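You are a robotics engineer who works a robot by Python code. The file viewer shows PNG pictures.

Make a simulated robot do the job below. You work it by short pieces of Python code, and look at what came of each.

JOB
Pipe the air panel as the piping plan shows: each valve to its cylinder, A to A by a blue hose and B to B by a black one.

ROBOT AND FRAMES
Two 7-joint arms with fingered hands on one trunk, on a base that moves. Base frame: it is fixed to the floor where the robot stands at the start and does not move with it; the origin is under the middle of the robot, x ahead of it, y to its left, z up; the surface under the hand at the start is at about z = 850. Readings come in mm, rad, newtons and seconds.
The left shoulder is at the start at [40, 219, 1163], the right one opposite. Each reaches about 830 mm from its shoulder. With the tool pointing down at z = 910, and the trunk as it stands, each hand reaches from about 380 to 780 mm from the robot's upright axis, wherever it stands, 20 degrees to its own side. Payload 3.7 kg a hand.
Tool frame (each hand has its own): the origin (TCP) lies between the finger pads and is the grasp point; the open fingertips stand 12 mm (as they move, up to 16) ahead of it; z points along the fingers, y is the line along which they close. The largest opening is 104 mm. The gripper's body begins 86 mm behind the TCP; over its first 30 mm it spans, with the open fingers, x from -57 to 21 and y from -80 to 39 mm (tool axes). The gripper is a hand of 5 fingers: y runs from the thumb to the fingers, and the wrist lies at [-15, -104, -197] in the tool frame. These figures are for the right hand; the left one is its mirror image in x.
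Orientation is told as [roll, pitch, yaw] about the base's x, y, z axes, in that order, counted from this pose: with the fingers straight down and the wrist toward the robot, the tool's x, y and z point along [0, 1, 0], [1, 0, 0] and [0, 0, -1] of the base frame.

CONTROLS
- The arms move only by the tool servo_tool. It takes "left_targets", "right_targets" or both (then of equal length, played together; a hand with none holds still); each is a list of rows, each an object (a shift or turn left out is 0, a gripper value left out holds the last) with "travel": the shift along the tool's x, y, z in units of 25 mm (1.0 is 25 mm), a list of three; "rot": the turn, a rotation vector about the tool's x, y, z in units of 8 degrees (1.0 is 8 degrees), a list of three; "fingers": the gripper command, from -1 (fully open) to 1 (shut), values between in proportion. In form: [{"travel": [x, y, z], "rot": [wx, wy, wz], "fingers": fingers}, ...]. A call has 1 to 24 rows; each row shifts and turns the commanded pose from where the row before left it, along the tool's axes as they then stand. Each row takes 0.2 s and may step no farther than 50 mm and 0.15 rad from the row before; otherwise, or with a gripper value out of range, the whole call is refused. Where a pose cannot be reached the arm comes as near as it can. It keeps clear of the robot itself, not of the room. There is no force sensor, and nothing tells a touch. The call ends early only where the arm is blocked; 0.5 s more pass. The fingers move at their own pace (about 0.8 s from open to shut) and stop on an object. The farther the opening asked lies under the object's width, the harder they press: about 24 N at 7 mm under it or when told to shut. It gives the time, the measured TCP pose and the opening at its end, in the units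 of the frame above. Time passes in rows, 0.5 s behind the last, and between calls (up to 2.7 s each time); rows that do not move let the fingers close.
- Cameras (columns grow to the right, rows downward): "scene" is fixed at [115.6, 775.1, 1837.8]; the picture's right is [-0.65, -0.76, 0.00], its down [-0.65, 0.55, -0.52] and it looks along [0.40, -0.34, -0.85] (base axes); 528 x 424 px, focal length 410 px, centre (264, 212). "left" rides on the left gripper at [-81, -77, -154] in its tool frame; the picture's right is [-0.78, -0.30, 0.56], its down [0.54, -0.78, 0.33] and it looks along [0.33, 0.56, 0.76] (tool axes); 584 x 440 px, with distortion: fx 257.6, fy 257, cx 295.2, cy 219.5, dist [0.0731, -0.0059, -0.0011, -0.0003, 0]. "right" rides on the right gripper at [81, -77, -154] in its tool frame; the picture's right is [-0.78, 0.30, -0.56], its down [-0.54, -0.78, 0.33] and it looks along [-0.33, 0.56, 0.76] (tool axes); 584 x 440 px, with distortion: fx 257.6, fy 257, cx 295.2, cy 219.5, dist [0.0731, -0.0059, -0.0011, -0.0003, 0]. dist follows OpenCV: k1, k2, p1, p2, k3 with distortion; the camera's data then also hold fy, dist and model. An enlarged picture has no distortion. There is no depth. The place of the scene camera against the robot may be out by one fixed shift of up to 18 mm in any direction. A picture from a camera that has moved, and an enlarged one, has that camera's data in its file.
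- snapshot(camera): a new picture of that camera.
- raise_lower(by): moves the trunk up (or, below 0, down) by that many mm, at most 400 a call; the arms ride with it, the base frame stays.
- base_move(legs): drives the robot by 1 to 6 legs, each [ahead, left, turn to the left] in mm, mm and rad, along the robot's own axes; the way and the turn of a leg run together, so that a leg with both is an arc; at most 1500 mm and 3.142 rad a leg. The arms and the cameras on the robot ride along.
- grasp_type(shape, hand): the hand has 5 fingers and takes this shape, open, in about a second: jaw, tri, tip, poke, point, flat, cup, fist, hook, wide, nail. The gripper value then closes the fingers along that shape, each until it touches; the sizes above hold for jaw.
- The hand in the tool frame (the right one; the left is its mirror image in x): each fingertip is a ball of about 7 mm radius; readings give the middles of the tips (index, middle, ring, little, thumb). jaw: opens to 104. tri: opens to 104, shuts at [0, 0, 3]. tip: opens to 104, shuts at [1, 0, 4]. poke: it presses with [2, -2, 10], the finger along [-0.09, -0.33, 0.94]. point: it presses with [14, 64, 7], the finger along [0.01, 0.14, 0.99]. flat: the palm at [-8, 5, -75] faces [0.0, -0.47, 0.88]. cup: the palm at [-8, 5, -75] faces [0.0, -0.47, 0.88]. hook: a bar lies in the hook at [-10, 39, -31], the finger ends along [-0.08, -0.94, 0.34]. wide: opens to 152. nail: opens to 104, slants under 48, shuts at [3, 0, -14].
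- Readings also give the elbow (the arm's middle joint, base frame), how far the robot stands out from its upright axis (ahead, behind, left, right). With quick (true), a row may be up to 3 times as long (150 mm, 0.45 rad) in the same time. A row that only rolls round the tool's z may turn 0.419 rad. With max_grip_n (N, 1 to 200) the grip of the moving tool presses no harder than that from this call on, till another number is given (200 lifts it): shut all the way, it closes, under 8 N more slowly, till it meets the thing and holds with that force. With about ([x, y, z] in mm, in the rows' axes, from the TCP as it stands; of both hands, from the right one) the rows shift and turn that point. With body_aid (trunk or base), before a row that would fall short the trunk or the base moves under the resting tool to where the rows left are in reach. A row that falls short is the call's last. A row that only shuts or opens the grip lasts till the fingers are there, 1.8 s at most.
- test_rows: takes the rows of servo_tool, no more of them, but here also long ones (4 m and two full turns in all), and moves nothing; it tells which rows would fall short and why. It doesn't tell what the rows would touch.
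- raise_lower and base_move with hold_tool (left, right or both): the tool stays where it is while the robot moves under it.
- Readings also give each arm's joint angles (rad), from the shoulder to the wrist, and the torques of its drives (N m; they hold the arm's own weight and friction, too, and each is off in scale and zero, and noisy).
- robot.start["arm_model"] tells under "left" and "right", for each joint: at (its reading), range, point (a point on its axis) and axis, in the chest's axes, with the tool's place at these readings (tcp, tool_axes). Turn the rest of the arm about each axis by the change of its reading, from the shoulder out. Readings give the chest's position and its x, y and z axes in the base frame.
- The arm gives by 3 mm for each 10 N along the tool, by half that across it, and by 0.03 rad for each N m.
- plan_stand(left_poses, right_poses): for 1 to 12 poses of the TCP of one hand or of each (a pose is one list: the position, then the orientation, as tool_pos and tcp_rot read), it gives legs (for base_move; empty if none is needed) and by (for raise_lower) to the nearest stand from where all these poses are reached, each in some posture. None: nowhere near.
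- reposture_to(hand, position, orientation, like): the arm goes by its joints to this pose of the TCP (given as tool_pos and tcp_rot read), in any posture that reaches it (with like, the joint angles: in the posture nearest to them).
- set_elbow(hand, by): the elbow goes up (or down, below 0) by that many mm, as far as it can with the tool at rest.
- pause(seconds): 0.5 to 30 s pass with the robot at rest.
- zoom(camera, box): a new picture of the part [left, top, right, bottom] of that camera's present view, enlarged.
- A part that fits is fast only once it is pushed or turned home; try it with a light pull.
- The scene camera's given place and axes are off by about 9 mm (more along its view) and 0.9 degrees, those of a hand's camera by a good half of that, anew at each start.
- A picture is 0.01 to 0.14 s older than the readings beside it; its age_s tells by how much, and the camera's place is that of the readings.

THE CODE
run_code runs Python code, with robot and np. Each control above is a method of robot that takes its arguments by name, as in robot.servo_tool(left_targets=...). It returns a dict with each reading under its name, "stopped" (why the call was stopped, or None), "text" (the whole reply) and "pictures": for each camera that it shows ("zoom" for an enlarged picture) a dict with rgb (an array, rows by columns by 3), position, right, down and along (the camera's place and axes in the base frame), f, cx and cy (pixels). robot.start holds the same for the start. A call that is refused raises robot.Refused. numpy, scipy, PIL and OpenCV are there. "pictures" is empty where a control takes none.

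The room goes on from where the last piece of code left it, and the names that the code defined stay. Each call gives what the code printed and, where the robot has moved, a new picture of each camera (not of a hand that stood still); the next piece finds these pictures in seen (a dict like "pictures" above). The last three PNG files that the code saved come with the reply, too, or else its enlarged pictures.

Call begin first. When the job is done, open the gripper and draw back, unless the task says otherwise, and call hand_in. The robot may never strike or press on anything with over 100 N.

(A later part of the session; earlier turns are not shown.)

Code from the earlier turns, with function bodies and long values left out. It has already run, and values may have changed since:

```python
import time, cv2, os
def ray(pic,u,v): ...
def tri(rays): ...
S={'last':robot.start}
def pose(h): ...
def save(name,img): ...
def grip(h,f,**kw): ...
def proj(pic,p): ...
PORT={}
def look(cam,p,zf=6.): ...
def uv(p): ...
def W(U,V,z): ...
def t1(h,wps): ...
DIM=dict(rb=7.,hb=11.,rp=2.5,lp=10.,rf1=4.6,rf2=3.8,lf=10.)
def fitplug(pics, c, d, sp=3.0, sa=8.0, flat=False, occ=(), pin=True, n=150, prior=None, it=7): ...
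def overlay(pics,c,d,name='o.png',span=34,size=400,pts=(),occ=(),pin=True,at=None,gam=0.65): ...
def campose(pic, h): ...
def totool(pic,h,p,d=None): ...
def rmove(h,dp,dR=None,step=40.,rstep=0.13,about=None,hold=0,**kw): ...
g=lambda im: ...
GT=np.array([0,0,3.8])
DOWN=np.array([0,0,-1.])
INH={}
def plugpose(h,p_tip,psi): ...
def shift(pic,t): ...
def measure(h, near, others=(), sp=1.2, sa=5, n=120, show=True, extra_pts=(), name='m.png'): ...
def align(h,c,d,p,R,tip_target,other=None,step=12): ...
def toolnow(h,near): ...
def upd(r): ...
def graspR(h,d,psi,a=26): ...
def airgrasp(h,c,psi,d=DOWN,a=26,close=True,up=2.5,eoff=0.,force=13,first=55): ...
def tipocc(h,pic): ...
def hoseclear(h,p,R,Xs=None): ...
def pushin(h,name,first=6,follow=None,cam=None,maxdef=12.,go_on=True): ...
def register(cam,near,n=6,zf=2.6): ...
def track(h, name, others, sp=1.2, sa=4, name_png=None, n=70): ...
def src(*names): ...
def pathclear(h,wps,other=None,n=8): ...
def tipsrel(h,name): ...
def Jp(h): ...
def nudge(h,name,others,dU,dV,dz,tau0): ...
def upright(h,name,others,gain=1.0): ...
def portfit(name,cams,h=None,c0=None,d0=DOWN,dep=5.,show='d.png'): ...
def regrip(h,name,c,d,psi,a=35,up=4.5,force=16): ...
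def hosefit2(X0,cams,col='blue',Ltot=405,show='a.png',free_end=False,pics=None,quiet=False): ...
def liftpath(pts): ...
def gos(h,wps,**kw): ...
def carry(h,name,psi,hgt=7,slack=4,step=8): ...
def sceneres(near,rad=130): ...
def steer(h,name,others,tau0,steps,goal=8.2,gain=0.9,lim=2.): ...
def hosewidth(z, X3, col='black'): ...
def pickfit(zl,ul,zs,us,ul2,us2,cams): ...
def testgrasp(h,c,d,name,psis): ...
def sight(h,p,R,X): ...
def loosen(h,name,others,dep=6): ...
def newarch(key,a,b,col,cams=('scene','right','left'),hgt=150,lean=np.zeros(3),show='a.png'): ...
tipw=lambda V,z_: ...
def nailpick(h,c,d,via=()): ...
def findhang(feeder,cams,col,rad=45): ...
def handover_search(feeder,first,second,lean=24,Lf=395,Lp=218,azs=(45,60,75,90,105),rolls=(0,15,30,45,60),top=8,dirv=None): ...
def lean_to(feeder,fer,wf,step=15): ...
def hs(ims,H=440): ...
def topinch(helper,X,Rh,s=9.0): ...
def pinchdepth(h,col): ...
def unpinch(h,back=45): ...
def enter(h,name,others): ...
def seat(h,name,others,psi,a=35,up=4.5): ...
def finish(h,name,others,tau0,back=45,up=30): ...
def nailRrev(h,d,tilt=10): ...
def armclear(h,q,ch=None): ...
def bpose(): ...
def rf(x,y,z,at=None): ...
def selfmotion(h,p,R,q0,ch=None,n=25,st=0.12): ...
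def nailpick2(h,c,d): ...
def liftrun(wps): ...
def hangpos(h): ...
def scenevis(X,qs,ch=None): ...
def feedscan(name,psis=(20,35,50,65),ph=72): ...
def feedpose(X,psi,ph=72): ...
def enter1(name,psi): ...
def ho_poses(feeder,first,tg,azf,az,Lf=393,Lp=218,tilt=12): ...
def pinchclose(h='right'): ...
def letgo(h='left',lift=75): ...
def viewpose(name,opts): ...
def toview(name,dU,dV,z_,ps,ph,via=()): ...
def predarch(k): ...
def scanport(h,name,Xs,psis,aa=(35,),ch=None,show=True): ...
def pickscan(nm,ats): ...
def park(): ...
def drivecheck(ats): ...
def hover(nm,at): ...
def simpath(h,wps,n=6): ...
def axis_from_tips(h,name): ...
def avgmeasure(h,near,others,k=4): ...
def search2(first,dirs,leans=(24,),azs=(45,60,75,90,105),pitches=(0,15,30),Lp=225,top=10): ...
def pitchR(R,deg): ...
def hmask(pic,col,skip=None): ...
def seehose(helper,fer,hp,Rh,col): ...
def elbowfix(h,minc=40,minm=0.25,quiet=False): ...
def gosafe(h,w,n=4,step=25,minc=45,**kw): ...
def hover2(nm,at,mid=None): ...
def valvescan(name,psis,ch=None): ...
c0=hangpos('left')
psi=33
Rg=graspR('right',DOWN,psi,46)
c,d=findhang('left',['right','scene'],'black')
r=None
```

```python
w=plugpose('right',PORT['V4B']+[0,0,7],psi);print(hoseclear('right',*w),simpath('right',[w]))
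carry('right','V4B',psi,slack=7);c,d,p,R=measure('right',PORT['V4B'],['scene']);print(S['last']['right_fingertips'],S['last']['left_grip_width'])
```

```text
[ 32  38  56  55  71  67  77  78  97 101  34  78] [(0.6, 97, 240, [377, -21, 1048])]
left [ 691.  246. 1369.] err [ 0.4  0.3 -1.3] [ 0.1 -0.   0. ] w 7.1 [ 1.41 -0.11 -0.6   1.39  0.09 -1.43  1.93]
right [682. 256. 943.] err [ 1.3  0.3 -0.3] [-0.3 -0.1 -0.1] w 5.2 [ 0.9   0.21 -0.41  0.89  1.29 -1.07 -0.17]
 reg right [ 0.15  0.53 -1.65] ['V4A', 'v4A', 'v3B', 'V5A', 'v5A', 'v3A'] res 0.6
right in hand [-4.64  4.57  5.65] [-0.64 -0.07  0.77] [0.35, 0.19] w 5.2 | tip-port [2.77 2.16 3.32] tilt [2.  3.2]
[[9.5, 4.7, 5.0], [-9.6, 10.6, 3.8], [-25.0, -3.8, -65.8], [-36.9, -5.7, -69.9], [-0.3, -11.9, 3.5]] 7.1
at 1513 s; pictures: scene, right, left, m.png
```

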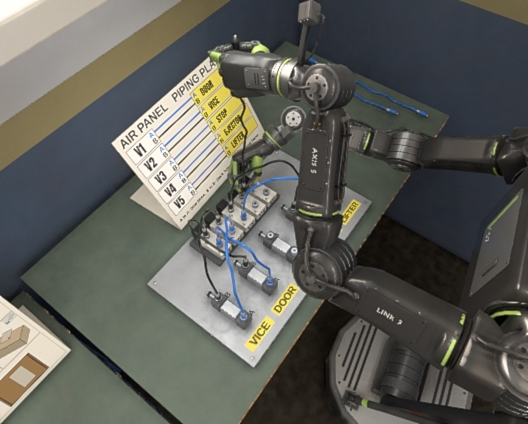

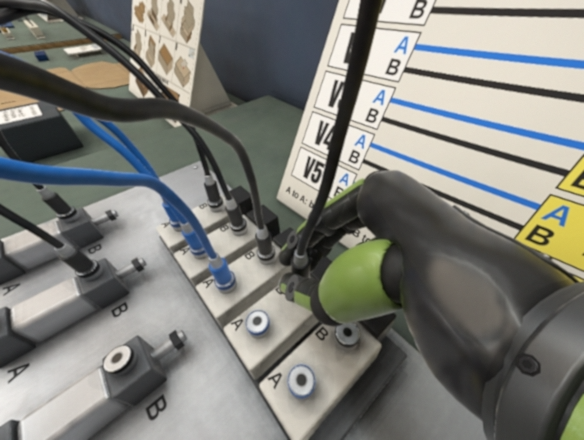

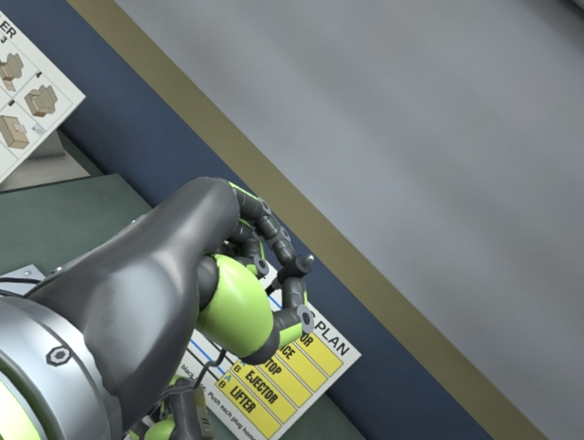

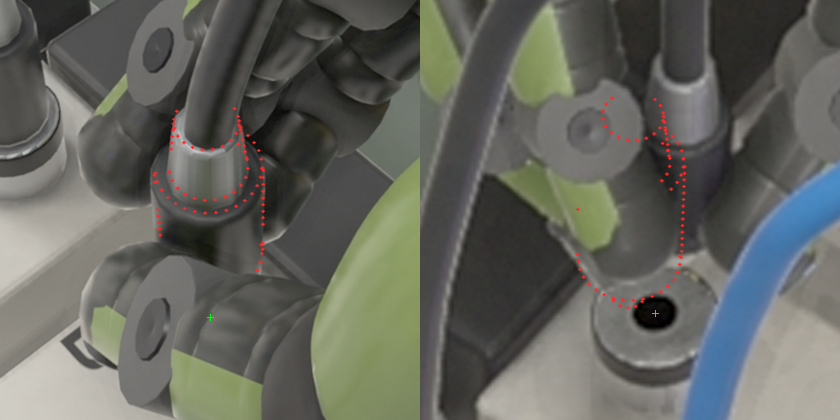

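```python
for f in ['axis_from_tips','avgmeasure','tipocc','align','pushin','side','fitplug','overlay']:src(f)
print(DIM)
near=PORT['V4B'];t=register('right',near);zr=shift(look('right',near+[0,0,32],6),t);zs=look('scene',near+[0,0,25],6)
def crop(z,P,half=22,size=600):
    u=proj(z,P);k=z['f']/((P-z['position'])@z['along'])*half;M=np.array([[size/(2*k),0,-(u[0]-k)*size/(2*k)],[0,size/(2*k),-(u[1]-k)*size/(2*k)]])
    im=cv2.warpAffine(g(z['rgb']),M,(size,size),flags=cv2.INTER_CUBIC);return im,(lambda x,y:((x-M[0,2])/M[0,0],(y-M[1,2])/M[1,1]))
i1,f1=crop(zr,near+[0,0,34],26);i2,f2=crop(zs,near+[0,0,26],30);save('t.png',np.hstack([i1,i2]))
```

```text
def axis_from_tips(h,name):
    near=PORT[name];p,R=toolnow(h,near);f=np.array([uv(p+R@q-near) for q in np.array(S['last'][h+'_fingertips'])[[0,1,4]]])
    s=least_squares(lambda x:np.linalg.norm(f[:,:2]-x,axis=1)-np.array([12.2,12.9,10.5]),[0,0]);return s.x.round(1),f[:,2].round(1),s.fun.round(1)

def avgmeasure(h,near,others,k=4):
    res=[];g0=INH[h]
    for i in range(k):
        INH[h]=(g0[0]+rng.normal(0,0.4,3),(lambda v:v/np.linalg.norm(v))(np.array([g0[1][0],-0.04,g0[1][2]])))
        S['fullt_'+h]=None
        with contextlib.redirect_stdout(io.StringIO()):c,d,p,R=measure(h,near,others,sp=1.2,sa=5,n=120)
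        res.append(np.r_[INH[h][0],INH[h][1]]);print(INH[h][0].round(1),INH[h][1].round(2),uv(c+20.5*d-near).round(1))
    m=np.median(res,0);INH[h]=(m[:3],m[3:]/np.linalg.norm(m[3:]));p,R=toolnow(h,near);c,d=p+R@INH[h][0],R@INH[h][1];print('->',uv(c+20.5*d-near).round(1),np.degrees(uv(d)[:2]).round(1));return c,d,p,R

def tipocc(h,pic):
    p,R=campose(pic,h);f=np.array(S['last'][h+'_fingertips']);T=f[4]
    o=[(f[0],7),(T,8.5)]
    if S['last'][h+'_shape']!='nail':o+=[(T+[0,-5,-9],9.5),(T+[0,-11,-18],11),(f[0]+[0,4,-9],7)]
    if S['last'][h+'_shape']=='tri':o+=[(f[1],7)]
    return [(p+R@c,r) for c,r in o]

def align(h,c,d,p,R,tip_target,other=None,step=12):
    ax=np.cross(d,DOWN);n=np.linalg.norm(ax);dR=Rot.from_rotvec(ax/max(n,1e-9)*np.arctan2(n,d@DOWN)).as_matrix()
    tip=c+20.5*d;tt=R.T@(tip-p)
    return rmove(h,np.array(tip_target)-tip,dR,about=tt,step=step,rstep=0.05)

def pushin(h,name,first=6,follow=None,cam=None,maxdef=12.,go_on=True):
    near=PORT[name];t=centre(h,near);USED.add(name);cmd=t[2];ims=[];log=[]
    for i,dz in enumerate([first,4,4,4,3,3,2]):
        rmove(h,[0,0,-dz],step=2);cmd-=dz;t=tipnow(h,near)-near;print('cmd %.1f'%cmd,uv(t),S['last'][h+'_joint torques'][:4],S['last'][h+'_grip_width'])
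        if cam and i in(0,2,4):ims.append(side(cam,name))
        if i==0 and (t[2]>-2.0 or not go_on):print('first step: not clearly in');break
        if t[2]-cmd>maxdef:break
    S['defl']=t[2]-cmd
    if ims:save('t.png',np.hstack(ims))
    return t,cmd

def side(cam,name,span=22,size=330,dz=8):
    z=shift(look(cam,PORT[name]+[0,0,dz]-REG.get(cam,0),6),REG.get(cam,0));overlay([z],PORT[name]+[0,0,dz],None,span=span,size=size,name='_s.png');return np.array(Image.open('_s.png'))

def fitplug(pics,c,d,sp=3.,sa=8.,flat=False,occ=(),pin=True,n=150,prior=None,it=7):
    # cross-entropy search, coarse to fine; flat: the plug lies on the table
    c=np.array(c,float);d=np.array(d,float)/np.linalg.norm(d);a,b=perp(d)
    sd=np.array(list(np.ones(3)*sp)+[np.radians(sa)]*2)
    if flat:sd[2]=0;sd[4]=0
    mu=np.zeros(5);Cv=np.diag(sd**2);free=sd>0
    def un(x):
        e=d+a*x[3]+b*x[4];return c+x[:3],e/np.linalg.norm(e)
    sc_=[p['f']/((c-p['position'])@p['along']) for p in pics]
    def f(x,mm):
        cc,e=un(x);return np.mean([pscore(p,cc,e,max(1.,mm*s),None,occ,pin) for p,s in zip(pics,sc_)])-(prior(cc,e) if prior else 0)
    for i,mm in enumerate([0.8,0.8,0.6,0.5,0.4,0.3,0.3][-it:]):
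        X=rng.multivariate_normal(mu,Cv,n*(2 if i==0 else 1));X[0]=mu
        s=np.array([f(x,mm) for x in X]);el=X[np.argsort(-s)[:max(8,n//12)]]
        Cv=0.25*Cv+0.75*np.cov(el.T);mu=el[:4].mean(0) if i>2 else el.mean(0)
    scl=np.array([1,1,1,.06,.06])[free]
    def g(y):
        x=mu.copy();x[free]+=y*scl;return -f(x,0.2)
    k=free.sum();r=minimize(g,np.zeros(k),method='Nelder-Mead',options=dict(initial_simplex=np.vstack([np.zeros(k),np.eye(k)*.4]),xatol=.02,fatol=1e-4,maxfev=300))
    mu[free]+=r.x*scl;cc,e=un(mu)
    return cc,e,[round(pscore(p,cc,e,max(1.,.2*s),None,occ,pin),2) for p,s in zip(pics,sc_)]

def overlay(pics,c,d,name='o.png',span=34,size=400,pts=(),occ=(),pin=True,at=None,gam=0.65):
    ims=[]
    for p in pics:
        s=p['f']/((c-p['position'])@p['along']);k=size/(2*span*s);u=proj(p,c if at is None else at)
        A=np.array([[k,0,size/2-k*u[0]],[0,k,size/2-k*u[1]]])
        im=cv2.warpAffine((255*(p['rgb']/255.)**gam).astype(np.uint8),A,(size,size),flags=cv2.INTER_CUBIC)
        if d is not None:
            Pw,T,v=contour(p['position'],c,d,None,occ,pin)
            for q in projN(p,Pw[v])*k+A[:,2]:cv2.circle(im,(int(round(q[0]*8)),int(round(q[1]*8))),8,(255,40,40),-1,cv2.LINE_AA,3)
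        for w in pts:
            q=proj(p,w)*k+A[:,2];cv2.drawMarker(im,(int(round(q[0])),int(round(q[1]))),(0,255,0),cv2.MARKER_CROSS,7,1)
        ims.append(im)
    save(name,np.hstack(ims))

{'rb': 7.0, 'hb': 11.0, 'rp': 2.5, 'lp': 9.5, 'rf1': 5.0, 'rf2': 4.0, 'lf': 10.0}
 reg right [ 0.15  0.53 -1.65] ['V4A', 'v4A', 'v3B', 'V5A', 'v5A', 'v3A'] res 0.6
at 1513 s; pictures: t.png
```

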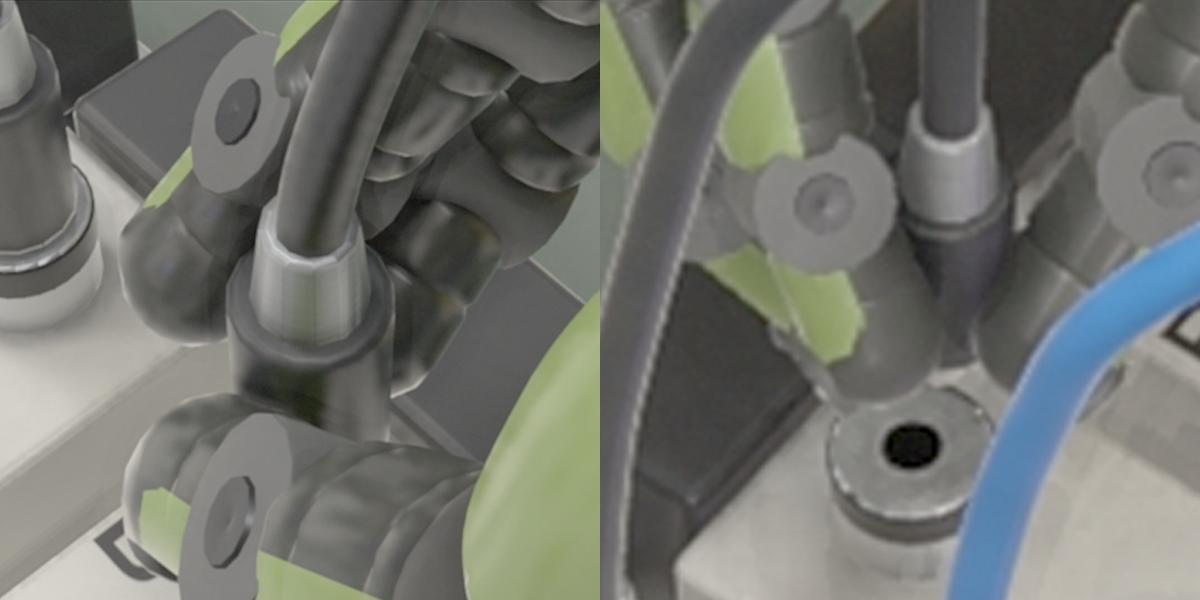

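```python
a,e1=tri([ray(zr,*f1(311,228)),ray(zs,*f2(350,116))]);b,e2=tri([ray(zr,*f1(310,301)),ray(zs,*f2(351,191))]);print(uv(a-near),uv(b-near),np.round(e1,1),np.round(e2,1))
dd=DOWN.copy();cc=b+dd*11
oc=tipocc('right',zr)
def tipocc2(h,pic):
    p,R=campose(pic,h);f=np.array(S['last'][h+'_fingertips']);T=f[4]
    o=[(f[0],7.5),(f[0]+[0,3,-7],8),(f[0]+[0,7,-14],8.5),(f[1],7.5),(T,8.5),(T+[0,-5,-9],9.5),(T+[0,-11,-18],11)]
    return [(p+R@c,r) for c,r in o]
oc=tipocc2('right',zr)
c,d,s=fitplug([zr,zs],cc,dd,sp=0.7,sa=3,occ=oc,n=140,it=5);print(uv(c+20.5*d-near),np.degrees(uv(d)[:2]),s,totool(zr,'right',c,d))
overlay([zr,zs],c,d,size=480,span=28,occ=oc,name='m.png',pts=[near])
```

```text
[-3.09 -6.09 52.98] [-3.13 -5.09 41.84] [0.1 0.1] [0.2 0.2]
[-1.2  -3.79 11.37] [2.73 2.32] [0.35, 0.43] (array([-0.7 , -0.9 , -2.65]), array([-0.66, -0.07,  0.75]))
at 1513 s; pictures: m.png
```

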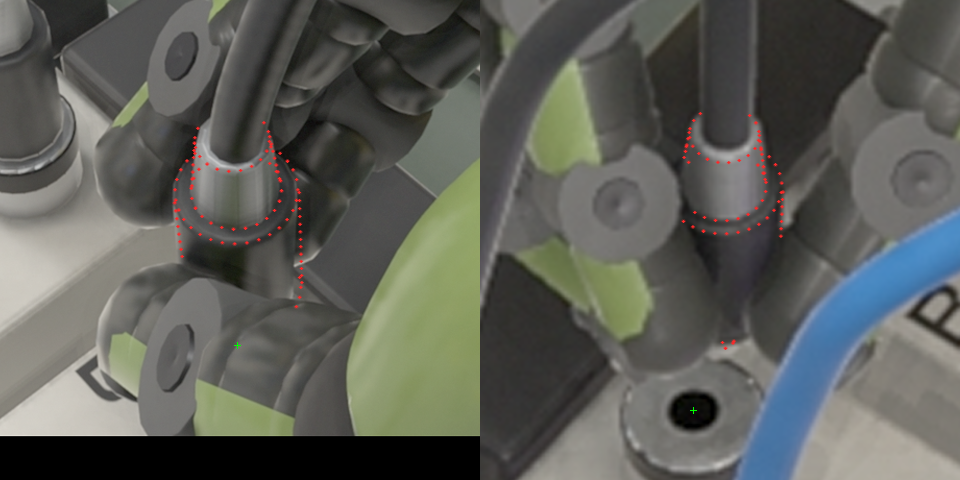

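```python
p,R=campose(zr,'right');f=np.array(S['last']['right_fingertips']);ims=[]
for z in (zr,zs):
    im,_=crop(z,near+[0,0,28],32,560);u0=proj(z,near+[0,0,28]);k=z['f']/((near+[0,0,28]-z['position'])@z['along'])*32;sc=560/(2*k)
    for q in f[[0,1,4]]:
        P3=p+R@q;u=(proj(z,P3)-u0)*sc+280;r_=7*z['f']/((P3-z['position'])@z['along'])*sc;cv2.circle(im,(int(u[0]),int(u[1])),int(r_),(255,0,0),1)
    ims.append(im)
save('t.png',np.hstack(ims));tipsrel('right','V4B')
print(uv(pose('left')[0]),np.linalg.norm(pose('left')[0]-c))
```

```text
index [-4.3  9.  33.6] r 10.0
middle [ 9.9  0.1 22.6] r 9.9
ring [ 23.6 -59.3  62.3] r 63.9
little [ 28.7 -69.9  57.2] r 75.5
thumb [-13.3  -6.3  26.1] r 14.7
[ 691.49  245.72 1368.7 ] 425.871512853375
at 1513 s; pictures: t.png
```

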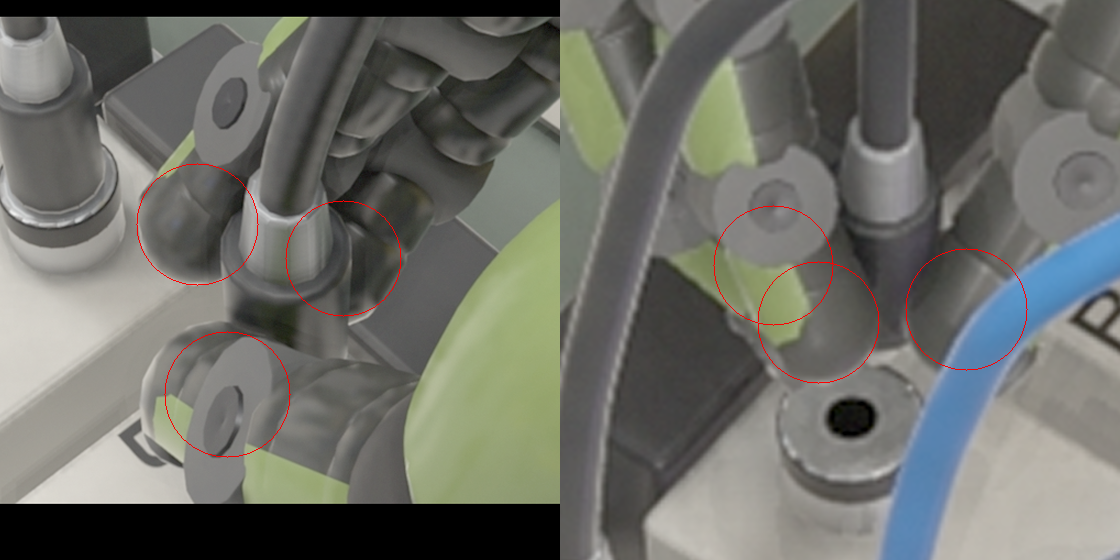

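```python
_tipocc0=tipocc
def tipocc(h,pic):
    return tipocc2(h,pic) if S['last'][h+'_shape']=='tri' else _tipocc0(h,pic)
INH['right']=totool(zr,'right',c,d);p,R=campose(zr,'right')
print(hoseclear('right',*pose('right')))
align('right',c,d,p,R,near+[0,0,4.0]);rmove('left',[0,0,-7],step=6)
c,d,p,R=measure('right',near,['scene'],sp=0.7,sa=3,n=160);print(axis_from_tips('right','V4B'))
```

```text
[ 32  37  55  54  70  67  76  78  97 101  34  78]
 reg right [0.17 0.37 0.48] ['v4A', 'v3B', 'V5A', 'v5A', 'v3A', 'v2B'] res 1.4
right in hand [-1.01 -0.86 -2.25] [-0.62 -0.06  0.79] [0.36, 0.44] w 5.0 | tip-port [0.57 0.6  3.57] tilt [-1.2  2.8]
(array([-0.6,  0.2]), array([25.8, 14.9, 19.6]), array([ 0. , -0.3, -0.2]))
at 1516 s; pictures: scene, right, left, m.png
```

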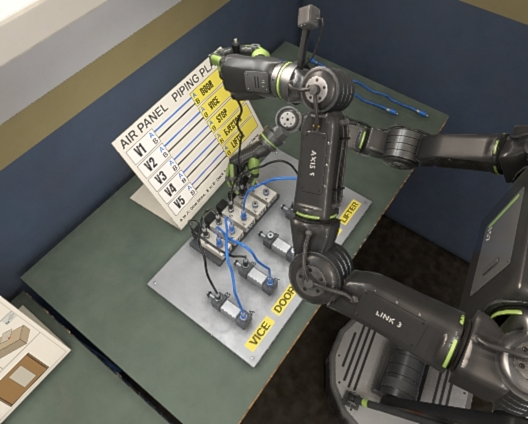

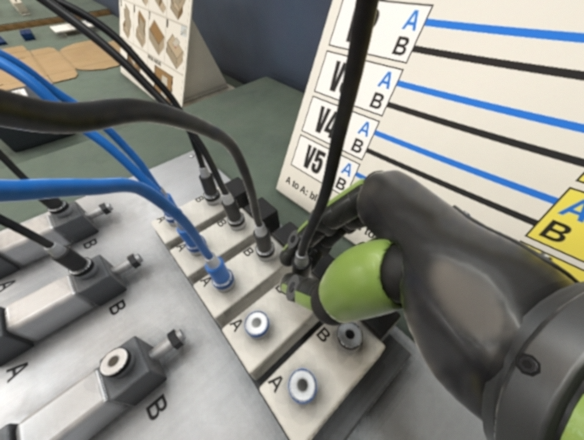

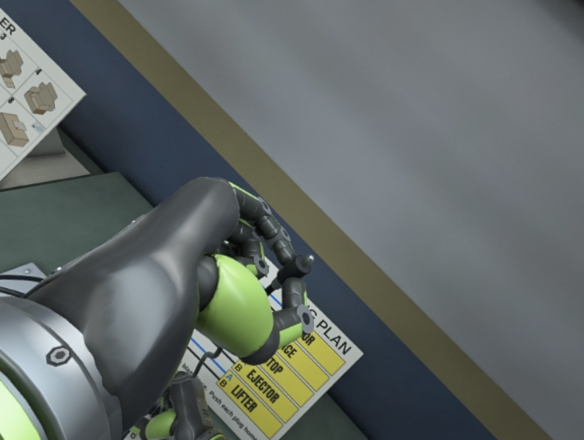

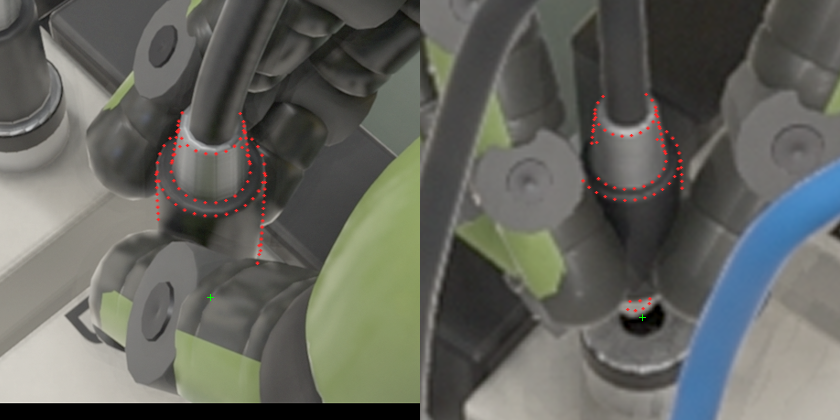

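```python
name='V4B';h='right'
t,cmd=pushin(h,name,go_on=False);S['tau0']=np.array(S['last'][h+'_joint torques'][:4]);S['defl']=t[2]-cmd
rmove('left',[0,0,-5],step=4)
c,d,p,R,s=track(h,name,['scene'],sp=0.7,sa=3,name_png='m.png');print(uv(c+20.5*d-near),np.degrees(uv(d)[:2]),s,INH[h],S['defl'],axis_from_tips(h,name))
```

```text
centred [ 0.26 -0.33  1.98] 1
cmd -4.0 [ 0.49  0.35 -2.53] [19.14, -0.09, 2.09, 2.4] 4.7
first step: not clearly in
[-0.   -0.05 -1.68] [-2.94  3.18] [0.4, 0.41] (array([-0.3 , -0.99, -3.48]), array([-0.6 , -0.08,  0.8 ])) 1.4919746657608357 (array([-0.4, -0.2]), array([19.2,  8.3, 13.9]), array([ 0. , -0.2, -0.2]))
at 1519 s; pictures: scene, right, left, m.png
```

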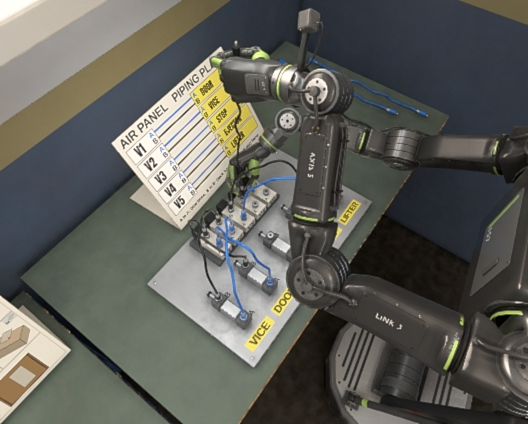

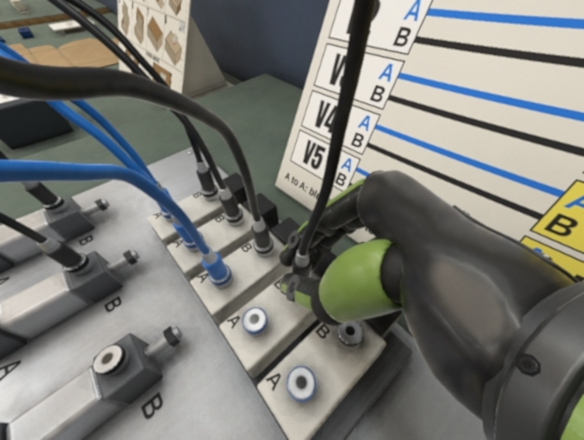

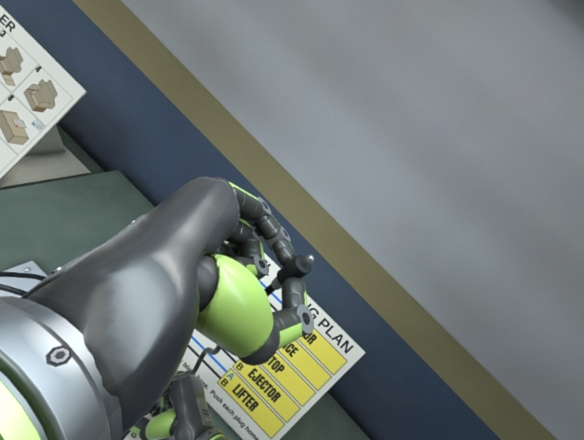

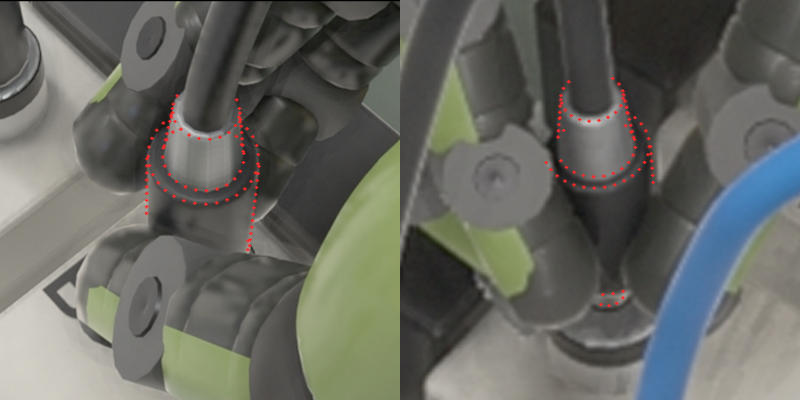

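```python
dep=nudge(h,name,['scene'],-0.7,0.7,2,S['tau0']);print(axis_from_tips(h,name))
```

```text
(-0.7, 0.7, 2) defl 4.3 depth 1.6 tilt [-2.3  1.9] a 38 c [ 0.  -0.9 -3.7] [0.39, 0.4] 4.7 F [-14.  -6.   5.]
(array([-0.7,  0.4]), array([18.9,  8. , 13.7]), array([ 0. , -0.2, -0.2]))
at 1519 s; pictures: scene, m.png
```

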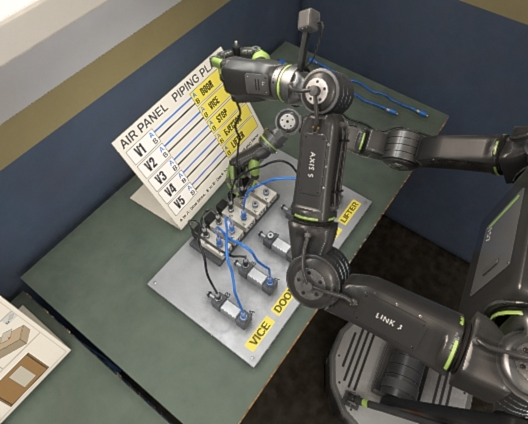

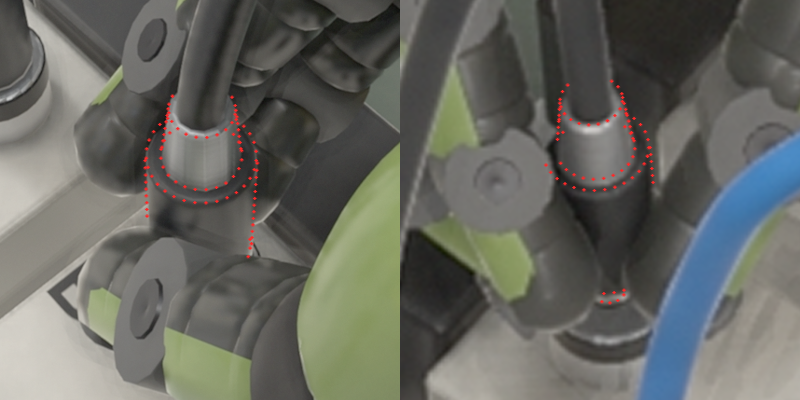

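```python
c,d=loosen(h,name,['scene'],3.5);print(axis_from_tips(h,name),S['last']['right_grip_width'])
```

```text
V4B depth 2.0 tilt [-1.   1.1] [0.39, 0.42]
(array([0.1, 5.5]), array([19. ,  7.2, 12.2]), array([5. , 5.4, 9.7])) 21.1
at 1522 s; pictures: scene, right, d.png
```

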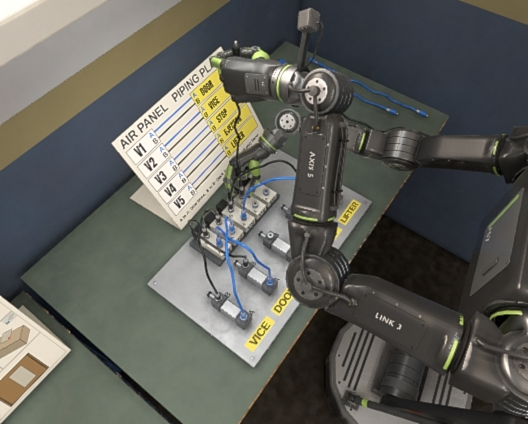

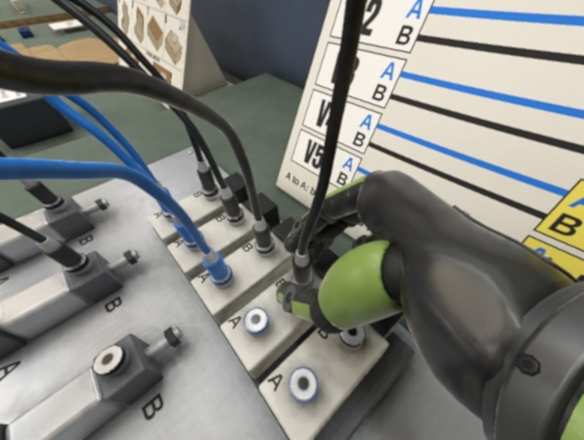

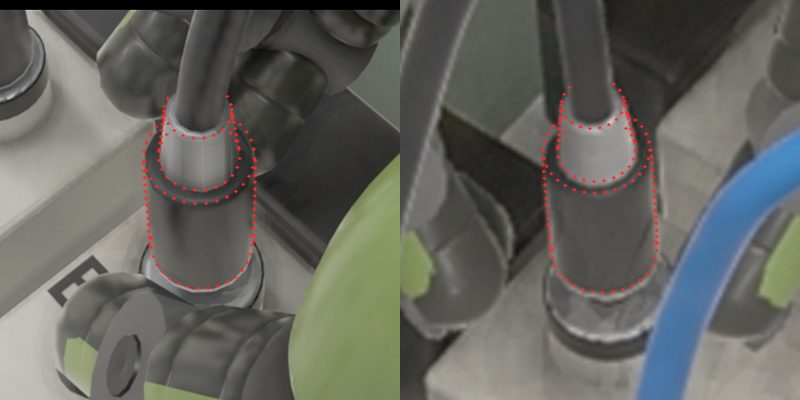

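```python
rmove('left',[0,0,-4],step=2);c,d=portfit(name,[h,'scene'],h,dep=3)
regrip(h,name,c,d,psi,a=36,up=4.5,force=13)
c,d,p,R,s=track(h,name,['scene'],sp=0.7,sa=3,name_png='m.png');print(uv(c+20.5*d-near),np.degrees(uv(d)[:2]),s,INH[h],axis_from_tips(h,name),S['last']['right_grip_width'])
```

```text
V4B depth 1.8 tilt [-5.5  6.6] [0.47, 0.45]
off [ 0.2  0.3 -0.4]
index [ 4.6  5.7 28.9] r 7.3
middle [15.3 -2.7 17.6] r 15.5
ring [ 31.8 -56.7  64.5] r 65.0
little [ 37.5 -67.1  60.9] r 76.9
thumb [-5.5 -8.9 23.7] r 10.5
[ 0.16 -0.09 -1.47] [-9.66  8.84] [0.46, 0.35] (array([-3.22,  0.91,  7.15]), array([-0.39, -0.06,  0.92])) (array([ 3.9, -6.6]), array([28.9, 17.7, 23.8]), array([ 0.1, -0.9, -0.8])) 5.0
at 1527 s; pictures: scene, right, left, d.png, m.png
```

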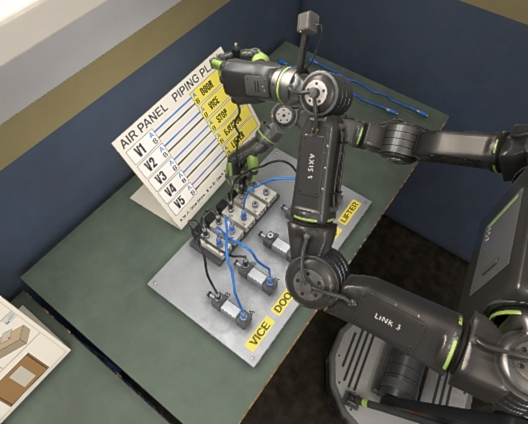

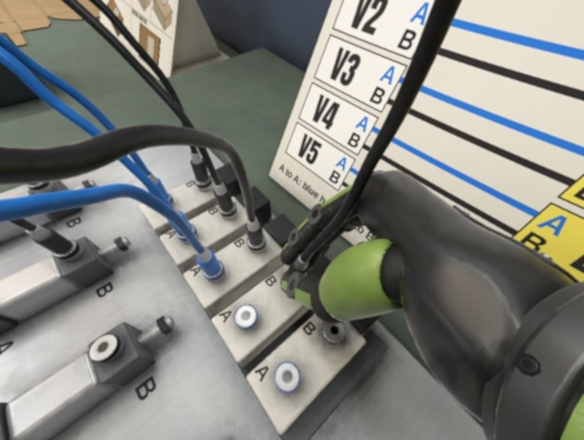

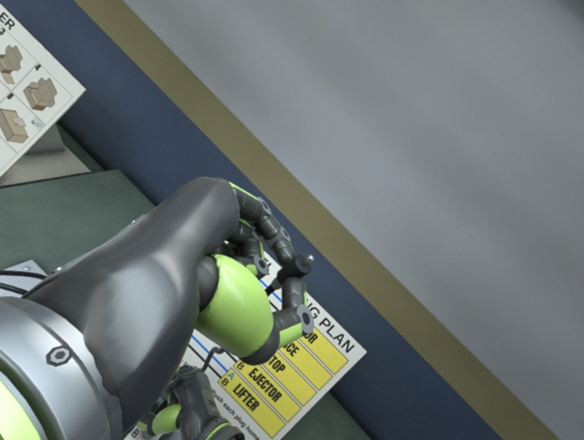

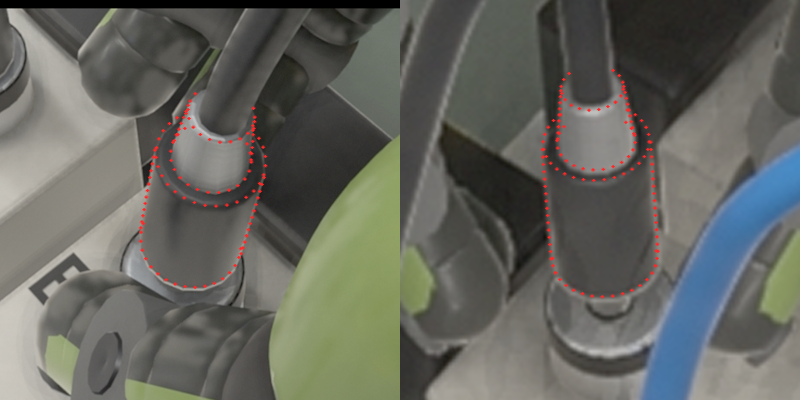

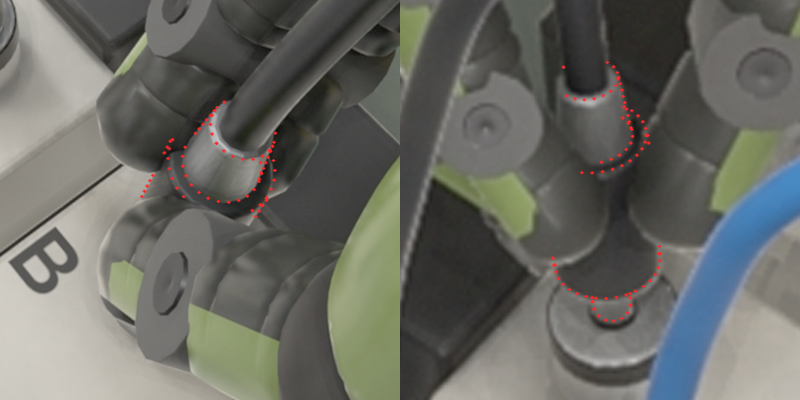

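```python
grip(h,0.6,max_grip_n=10);rmove('left',[0,0,4],step=2);upd(robot.pause(seconds=0.5))
c,d=portfit(name,[h,'scene'],h,dep=2,d0=(d+DOWN)/np.linalg.norm(d+DOWN))
```

```text
V4B depth 1.0 tilt [-7.5  8.3] [0.45, 0.46]
at 1530 s; pictures: scene, right, left, d.png
```

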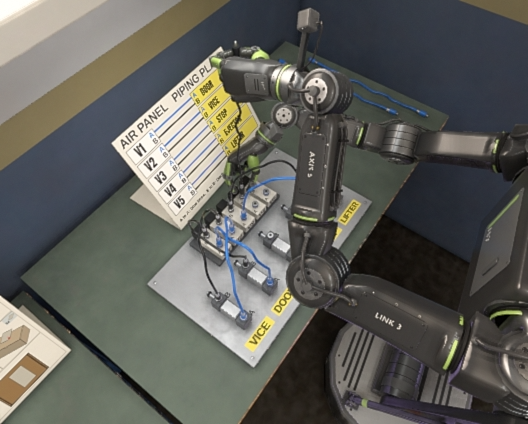

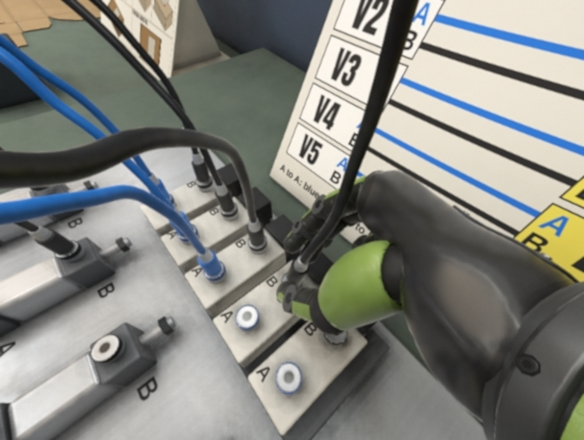

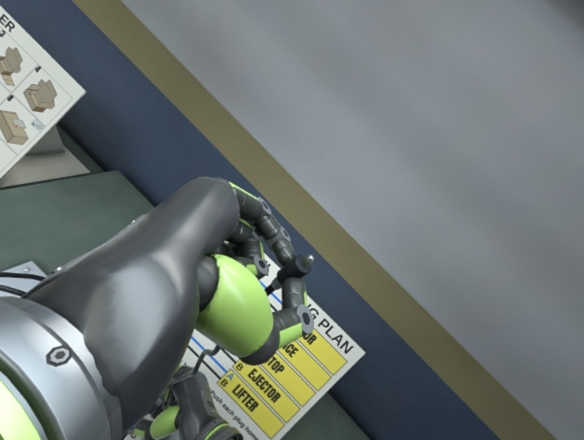

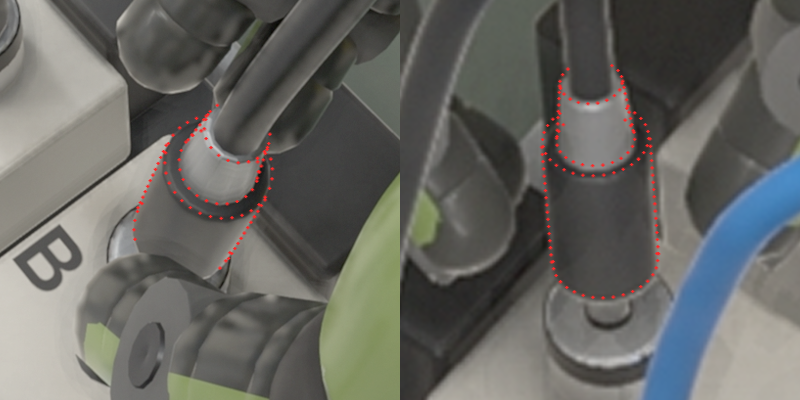

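```python
def regrip2(h,name,c,d,psi,a=38,up=3.5,force=10,fwd=0.):
    near=PORT[name];R=graspR(h,d,psi,a);sg=1 if h=='right' else -1;e=R@np.array([sg*np.cos(np.radians(a)),0,np.sin(np.radians(a))]);tgt=c-d*up+e*fwd
    p0,R0_=toolnow(h,near)
    rmove(h,tgt-(p0+R0_@GT),R@R0_.T,about=GT,step=4,rstep=0.04)
    for i in range(2):
        p0,R0_=toolnow(h,near);off=tgt-(p0+R0_@GT);print('off',uv(off).round(1))
        if np.linalg.norm(off)<0.9:break
        rmove(h,off,step=3)
    p0,R0_=toolnow(h,near);INH[h]=(R0_.T@(c-p0),R0_.T@d)
    grip(h,1.0,max_grip_n=7.5);upd(robot.pause(seconds=1.0));grip(h,1.0,max_grip_n=force);S['defl']=0.
    S['tau0']=np.array(S['last'][h+'_joint torques'][:4])
regrip2(h,name,c,d,psi,a=42,up=3.0,force=10,fwd=0.8)
c,d,p,R=measure(h,near,['scene'],sp=0.9,sa=4,n=160);print(S['last']['right_fingertips'])
```

```text
off [-0.2  0.7 -0. ]
 reg right [ 0.3   0.3  -1.44] ['V4A', 'v4A', 'v3B', 'V5A', 'v5A', 'ejB'] res 0.9
right in hand [-2.26 -0.54  5.18] [-0.63  0.01  0.78] [0.38, 0.39] w 10.3 | tip-port [-0.04 -0.53 -0.73] tilt [-7.8 10.4]
[[7.7, 9.6, 3.4], [-9.0, 11.1, 4.6], [-25.1, -5.2, -65.0], [-36.5, -4.6, -70.1], [0.1, -12.9, 1.4]]
at 1536 s; pictures: scene, right, m.png
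```

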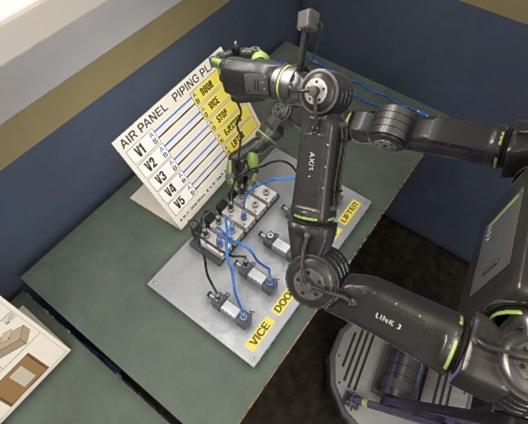

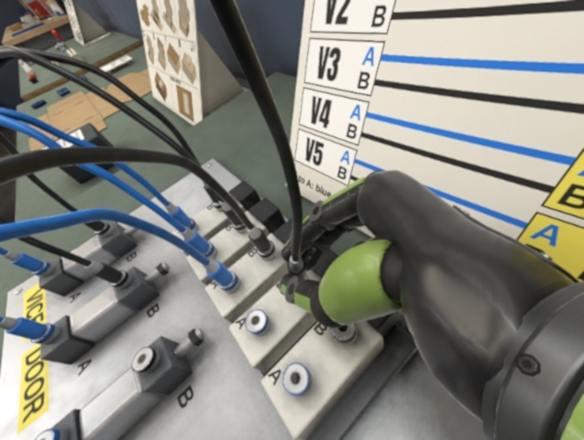

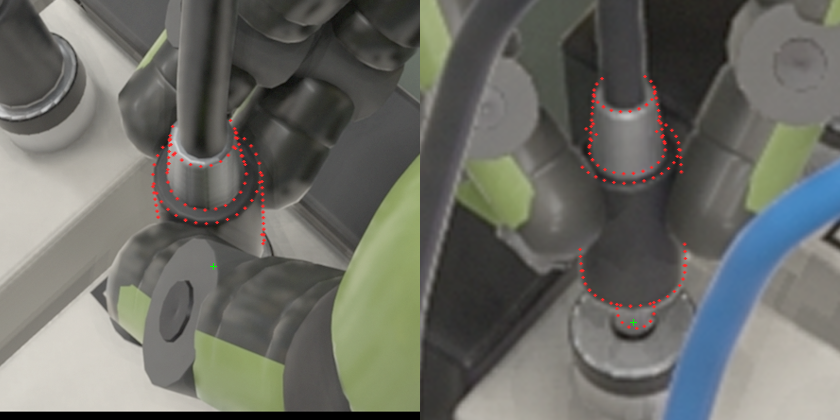

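```python
align(h,c,d,p,R,near+[0,0,1.5]);c,d,p,R=measure(h,near,['scene'],sp=0.8,sa=3,n=160)
if abs(d[2])<np.cos(np.radians(3.5)):align(h,c,d,p,R,near+[0,0,1.5]);c,d,p,R=measure(h,near,['scene'],sp=0.8,sa=3,n=160)
t,cmd=pushin(h,name,go_on=False);S['tau0']=np.array(S['last'][h+'_joint torques'][:4]);S['defl']=t[2]-cmd
rmove('left',[0,0,-3],step=4)
dep=steer(h,name,['scene'],S['tau0'],(2.5,2.5,2),goal=4.3,gain=0.7,lim=1.3)
```

```text
reg right [ 1.3   1.13 -0.1 ] ['v4A', 'v3B', 'v5A', 'v2B', 'ejB', 'pejB'] res 0.5
right in hand [-2.28 -0.49  5.78] [-0.56 -0.01  0.83] [0.42, 0.38] w 7.7 | tip-port [-2.83  1.04  2.47] tilt [-4.1  3.4]
 reg right [-0.1  -0.3  -0.44] ['v4B', 'v5B', 'v4A', 'v3B', 'v5A', 'v3A'] res 0.7
right in hand [-2.76 -0.31  5.84] [-0.59  0.    0.81] [0.37, 0.39] w 7.7 | tip-port [0.69 0.15 1.17] tilt [ 1.6 -1.2]
 centred [-0.13  0.02  0.63] 3
cmd -5.4 [ 0.63  0.03 -3.62] [17.89, -0.1, 1.98, 2.02] 9.1
first step: not clearly in
[-0. -0.] 2.5 defl 3.8 depth 2.0 tilt [-1.1  2.4] a 32 mid 15.2 [0.41, 0.36] 9.3 F [-3. -2.  0.]
[-0.3  0.6] 2.5 defl 5.8 depth 3.0 tilt [-2.2  1. ] a 32 mid 14.0 [0.4, 0.36] 9.2 F [-6. -2. -2.]
[-0.  0.] 2 defl 6.0 depth 3.5 tilt [-2.9  1.9] a 31 mid 13.0 [0.43, 0.35] 8.1 F [ 0.  1. -4.]
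at 1544 s; pictures: scene, right, m.png
```

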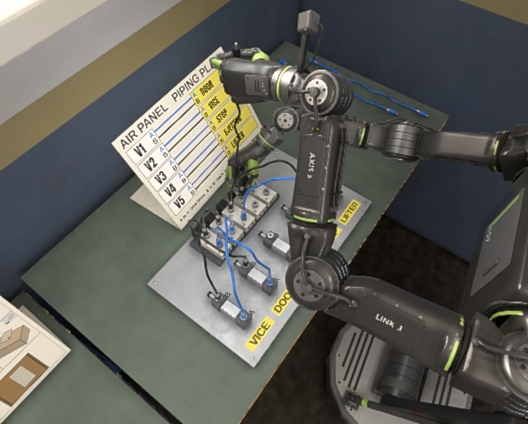

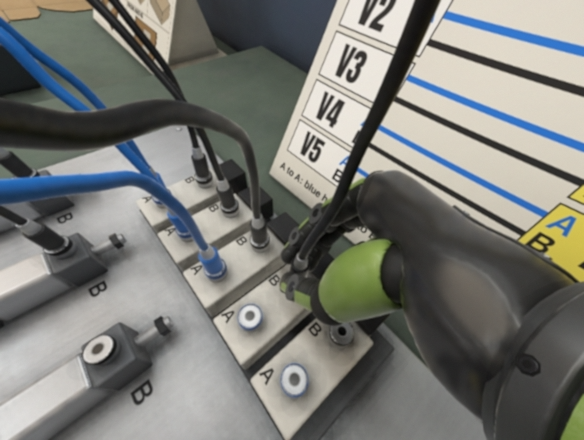

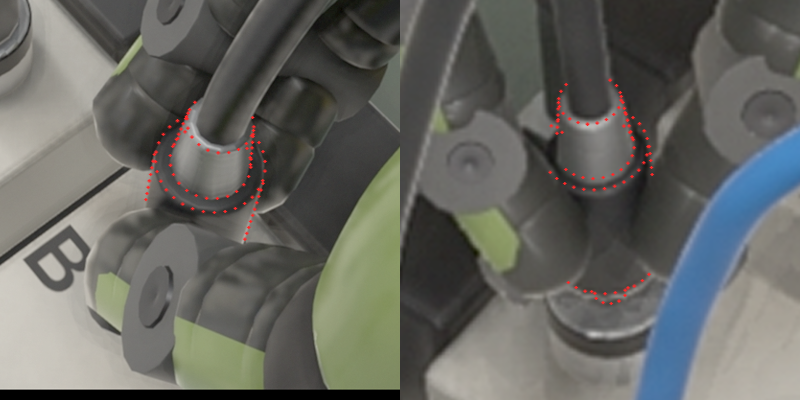

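```python
grip(h,1.0,max_grip_n=16);rmove('left',[0,0,-3],step=3)
dep=steer(h,name,['scene'],S['tau0'],(2.5,2.5,2.5,2,2),gain=0.6,lim=1.3,goal=7.6)
```

```text
[-1.2  0.5] 2.5 defl 8.2 depth 4.2 tilt [-6.3  2.1] a 29 mid 12.0 [0.42, 0.32] 8.0 F [-11.  -5.  -2.]
[-1.2  0.4] 2.5 defl 11.0 depth 3.9 tilt [-4.5  2.4] a 30 mid 11.2 [0.42, 0.33] 8.2 F [-1.  2. -9.]
[-0.9  0.5] 2.5 defl 9.8 depth 8.1 tilt [-3.9  1.4] a 31 mid 7.0 [0.4, 0.32] 8.2 F [-16.  -5.  -3.]
at 1547 s; pictures: scene, right, left, m.png
```

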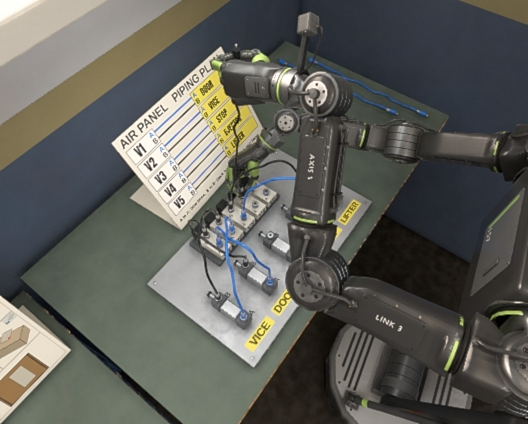

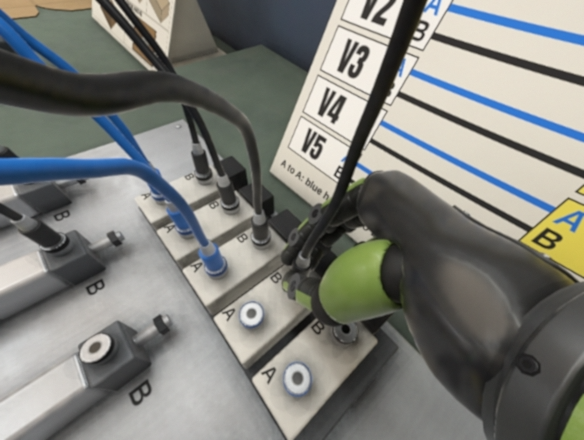

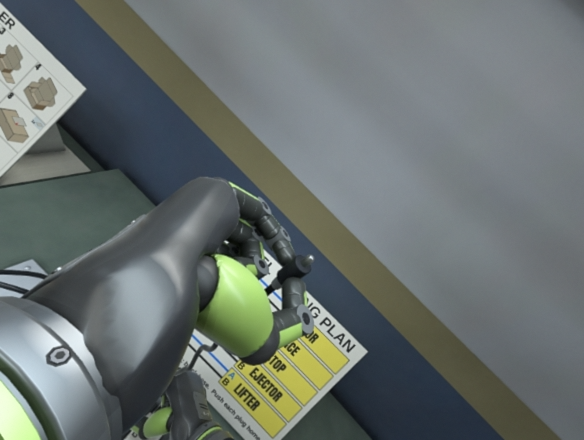

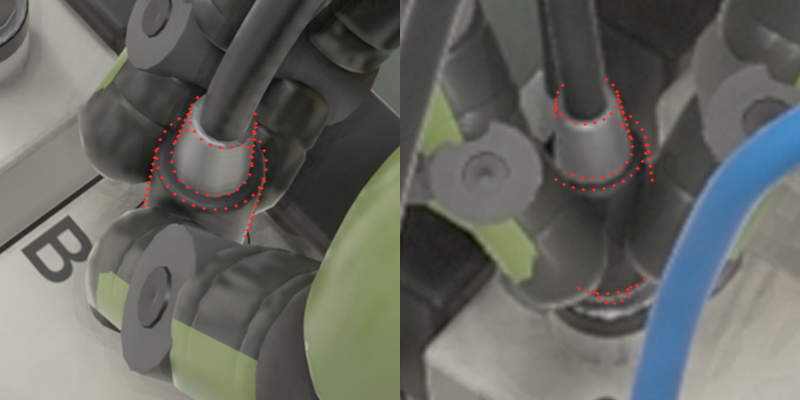

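```python
c,d=loosen(h,name,['scene'],8.5)
regrip(h,name,c,d,psi,a=36,up=5,force=16)
for dz in (3,3,3):nudge(h,name,['scene'],0,0,dz,S['tau0'])
```

```text
V4B depth 8.0 tilt [-0.9  1.9] [0.43, 0.43]
off [-0.1 -0.   1.1]
off [-0.4 -0.9 -0.6]
index [ 4.1 10.3 23.2] r 11.1
middle [13.4 -1.9 11.8] r 13.6
ring [ 29.1 -55.9  59. ] r 63.1
little [ 35.9 -66.7  55.6] r 75.8
thumb [-8.6 -7.4 17.5] r 11.3
(0, 0, 3) defl 2.6 depth 8.8 tilt [-3.9  1.3] a 32 c [-2.4  0.6  8.8] [0.41, 0.33] 5.8 F [-1.  1. -4.]
(0, 0, 3) defl 4.9 depth 8.6 tilt [-3.9  1.8] a 32 c [-2.   0.5  8.2] [0.4, 0.32] 6.0 F [ 1.  2. -9.]
(0, 0, 3) defl 7.4 depth 9.2 tilt [-4.5  0.6] a 33 c [-2.   0.5  8.3] [0.41, 0.31] 6.0 F [-6. -2. -9.]
at 1557 s; pictures: scene, right, d.png, m.png
```

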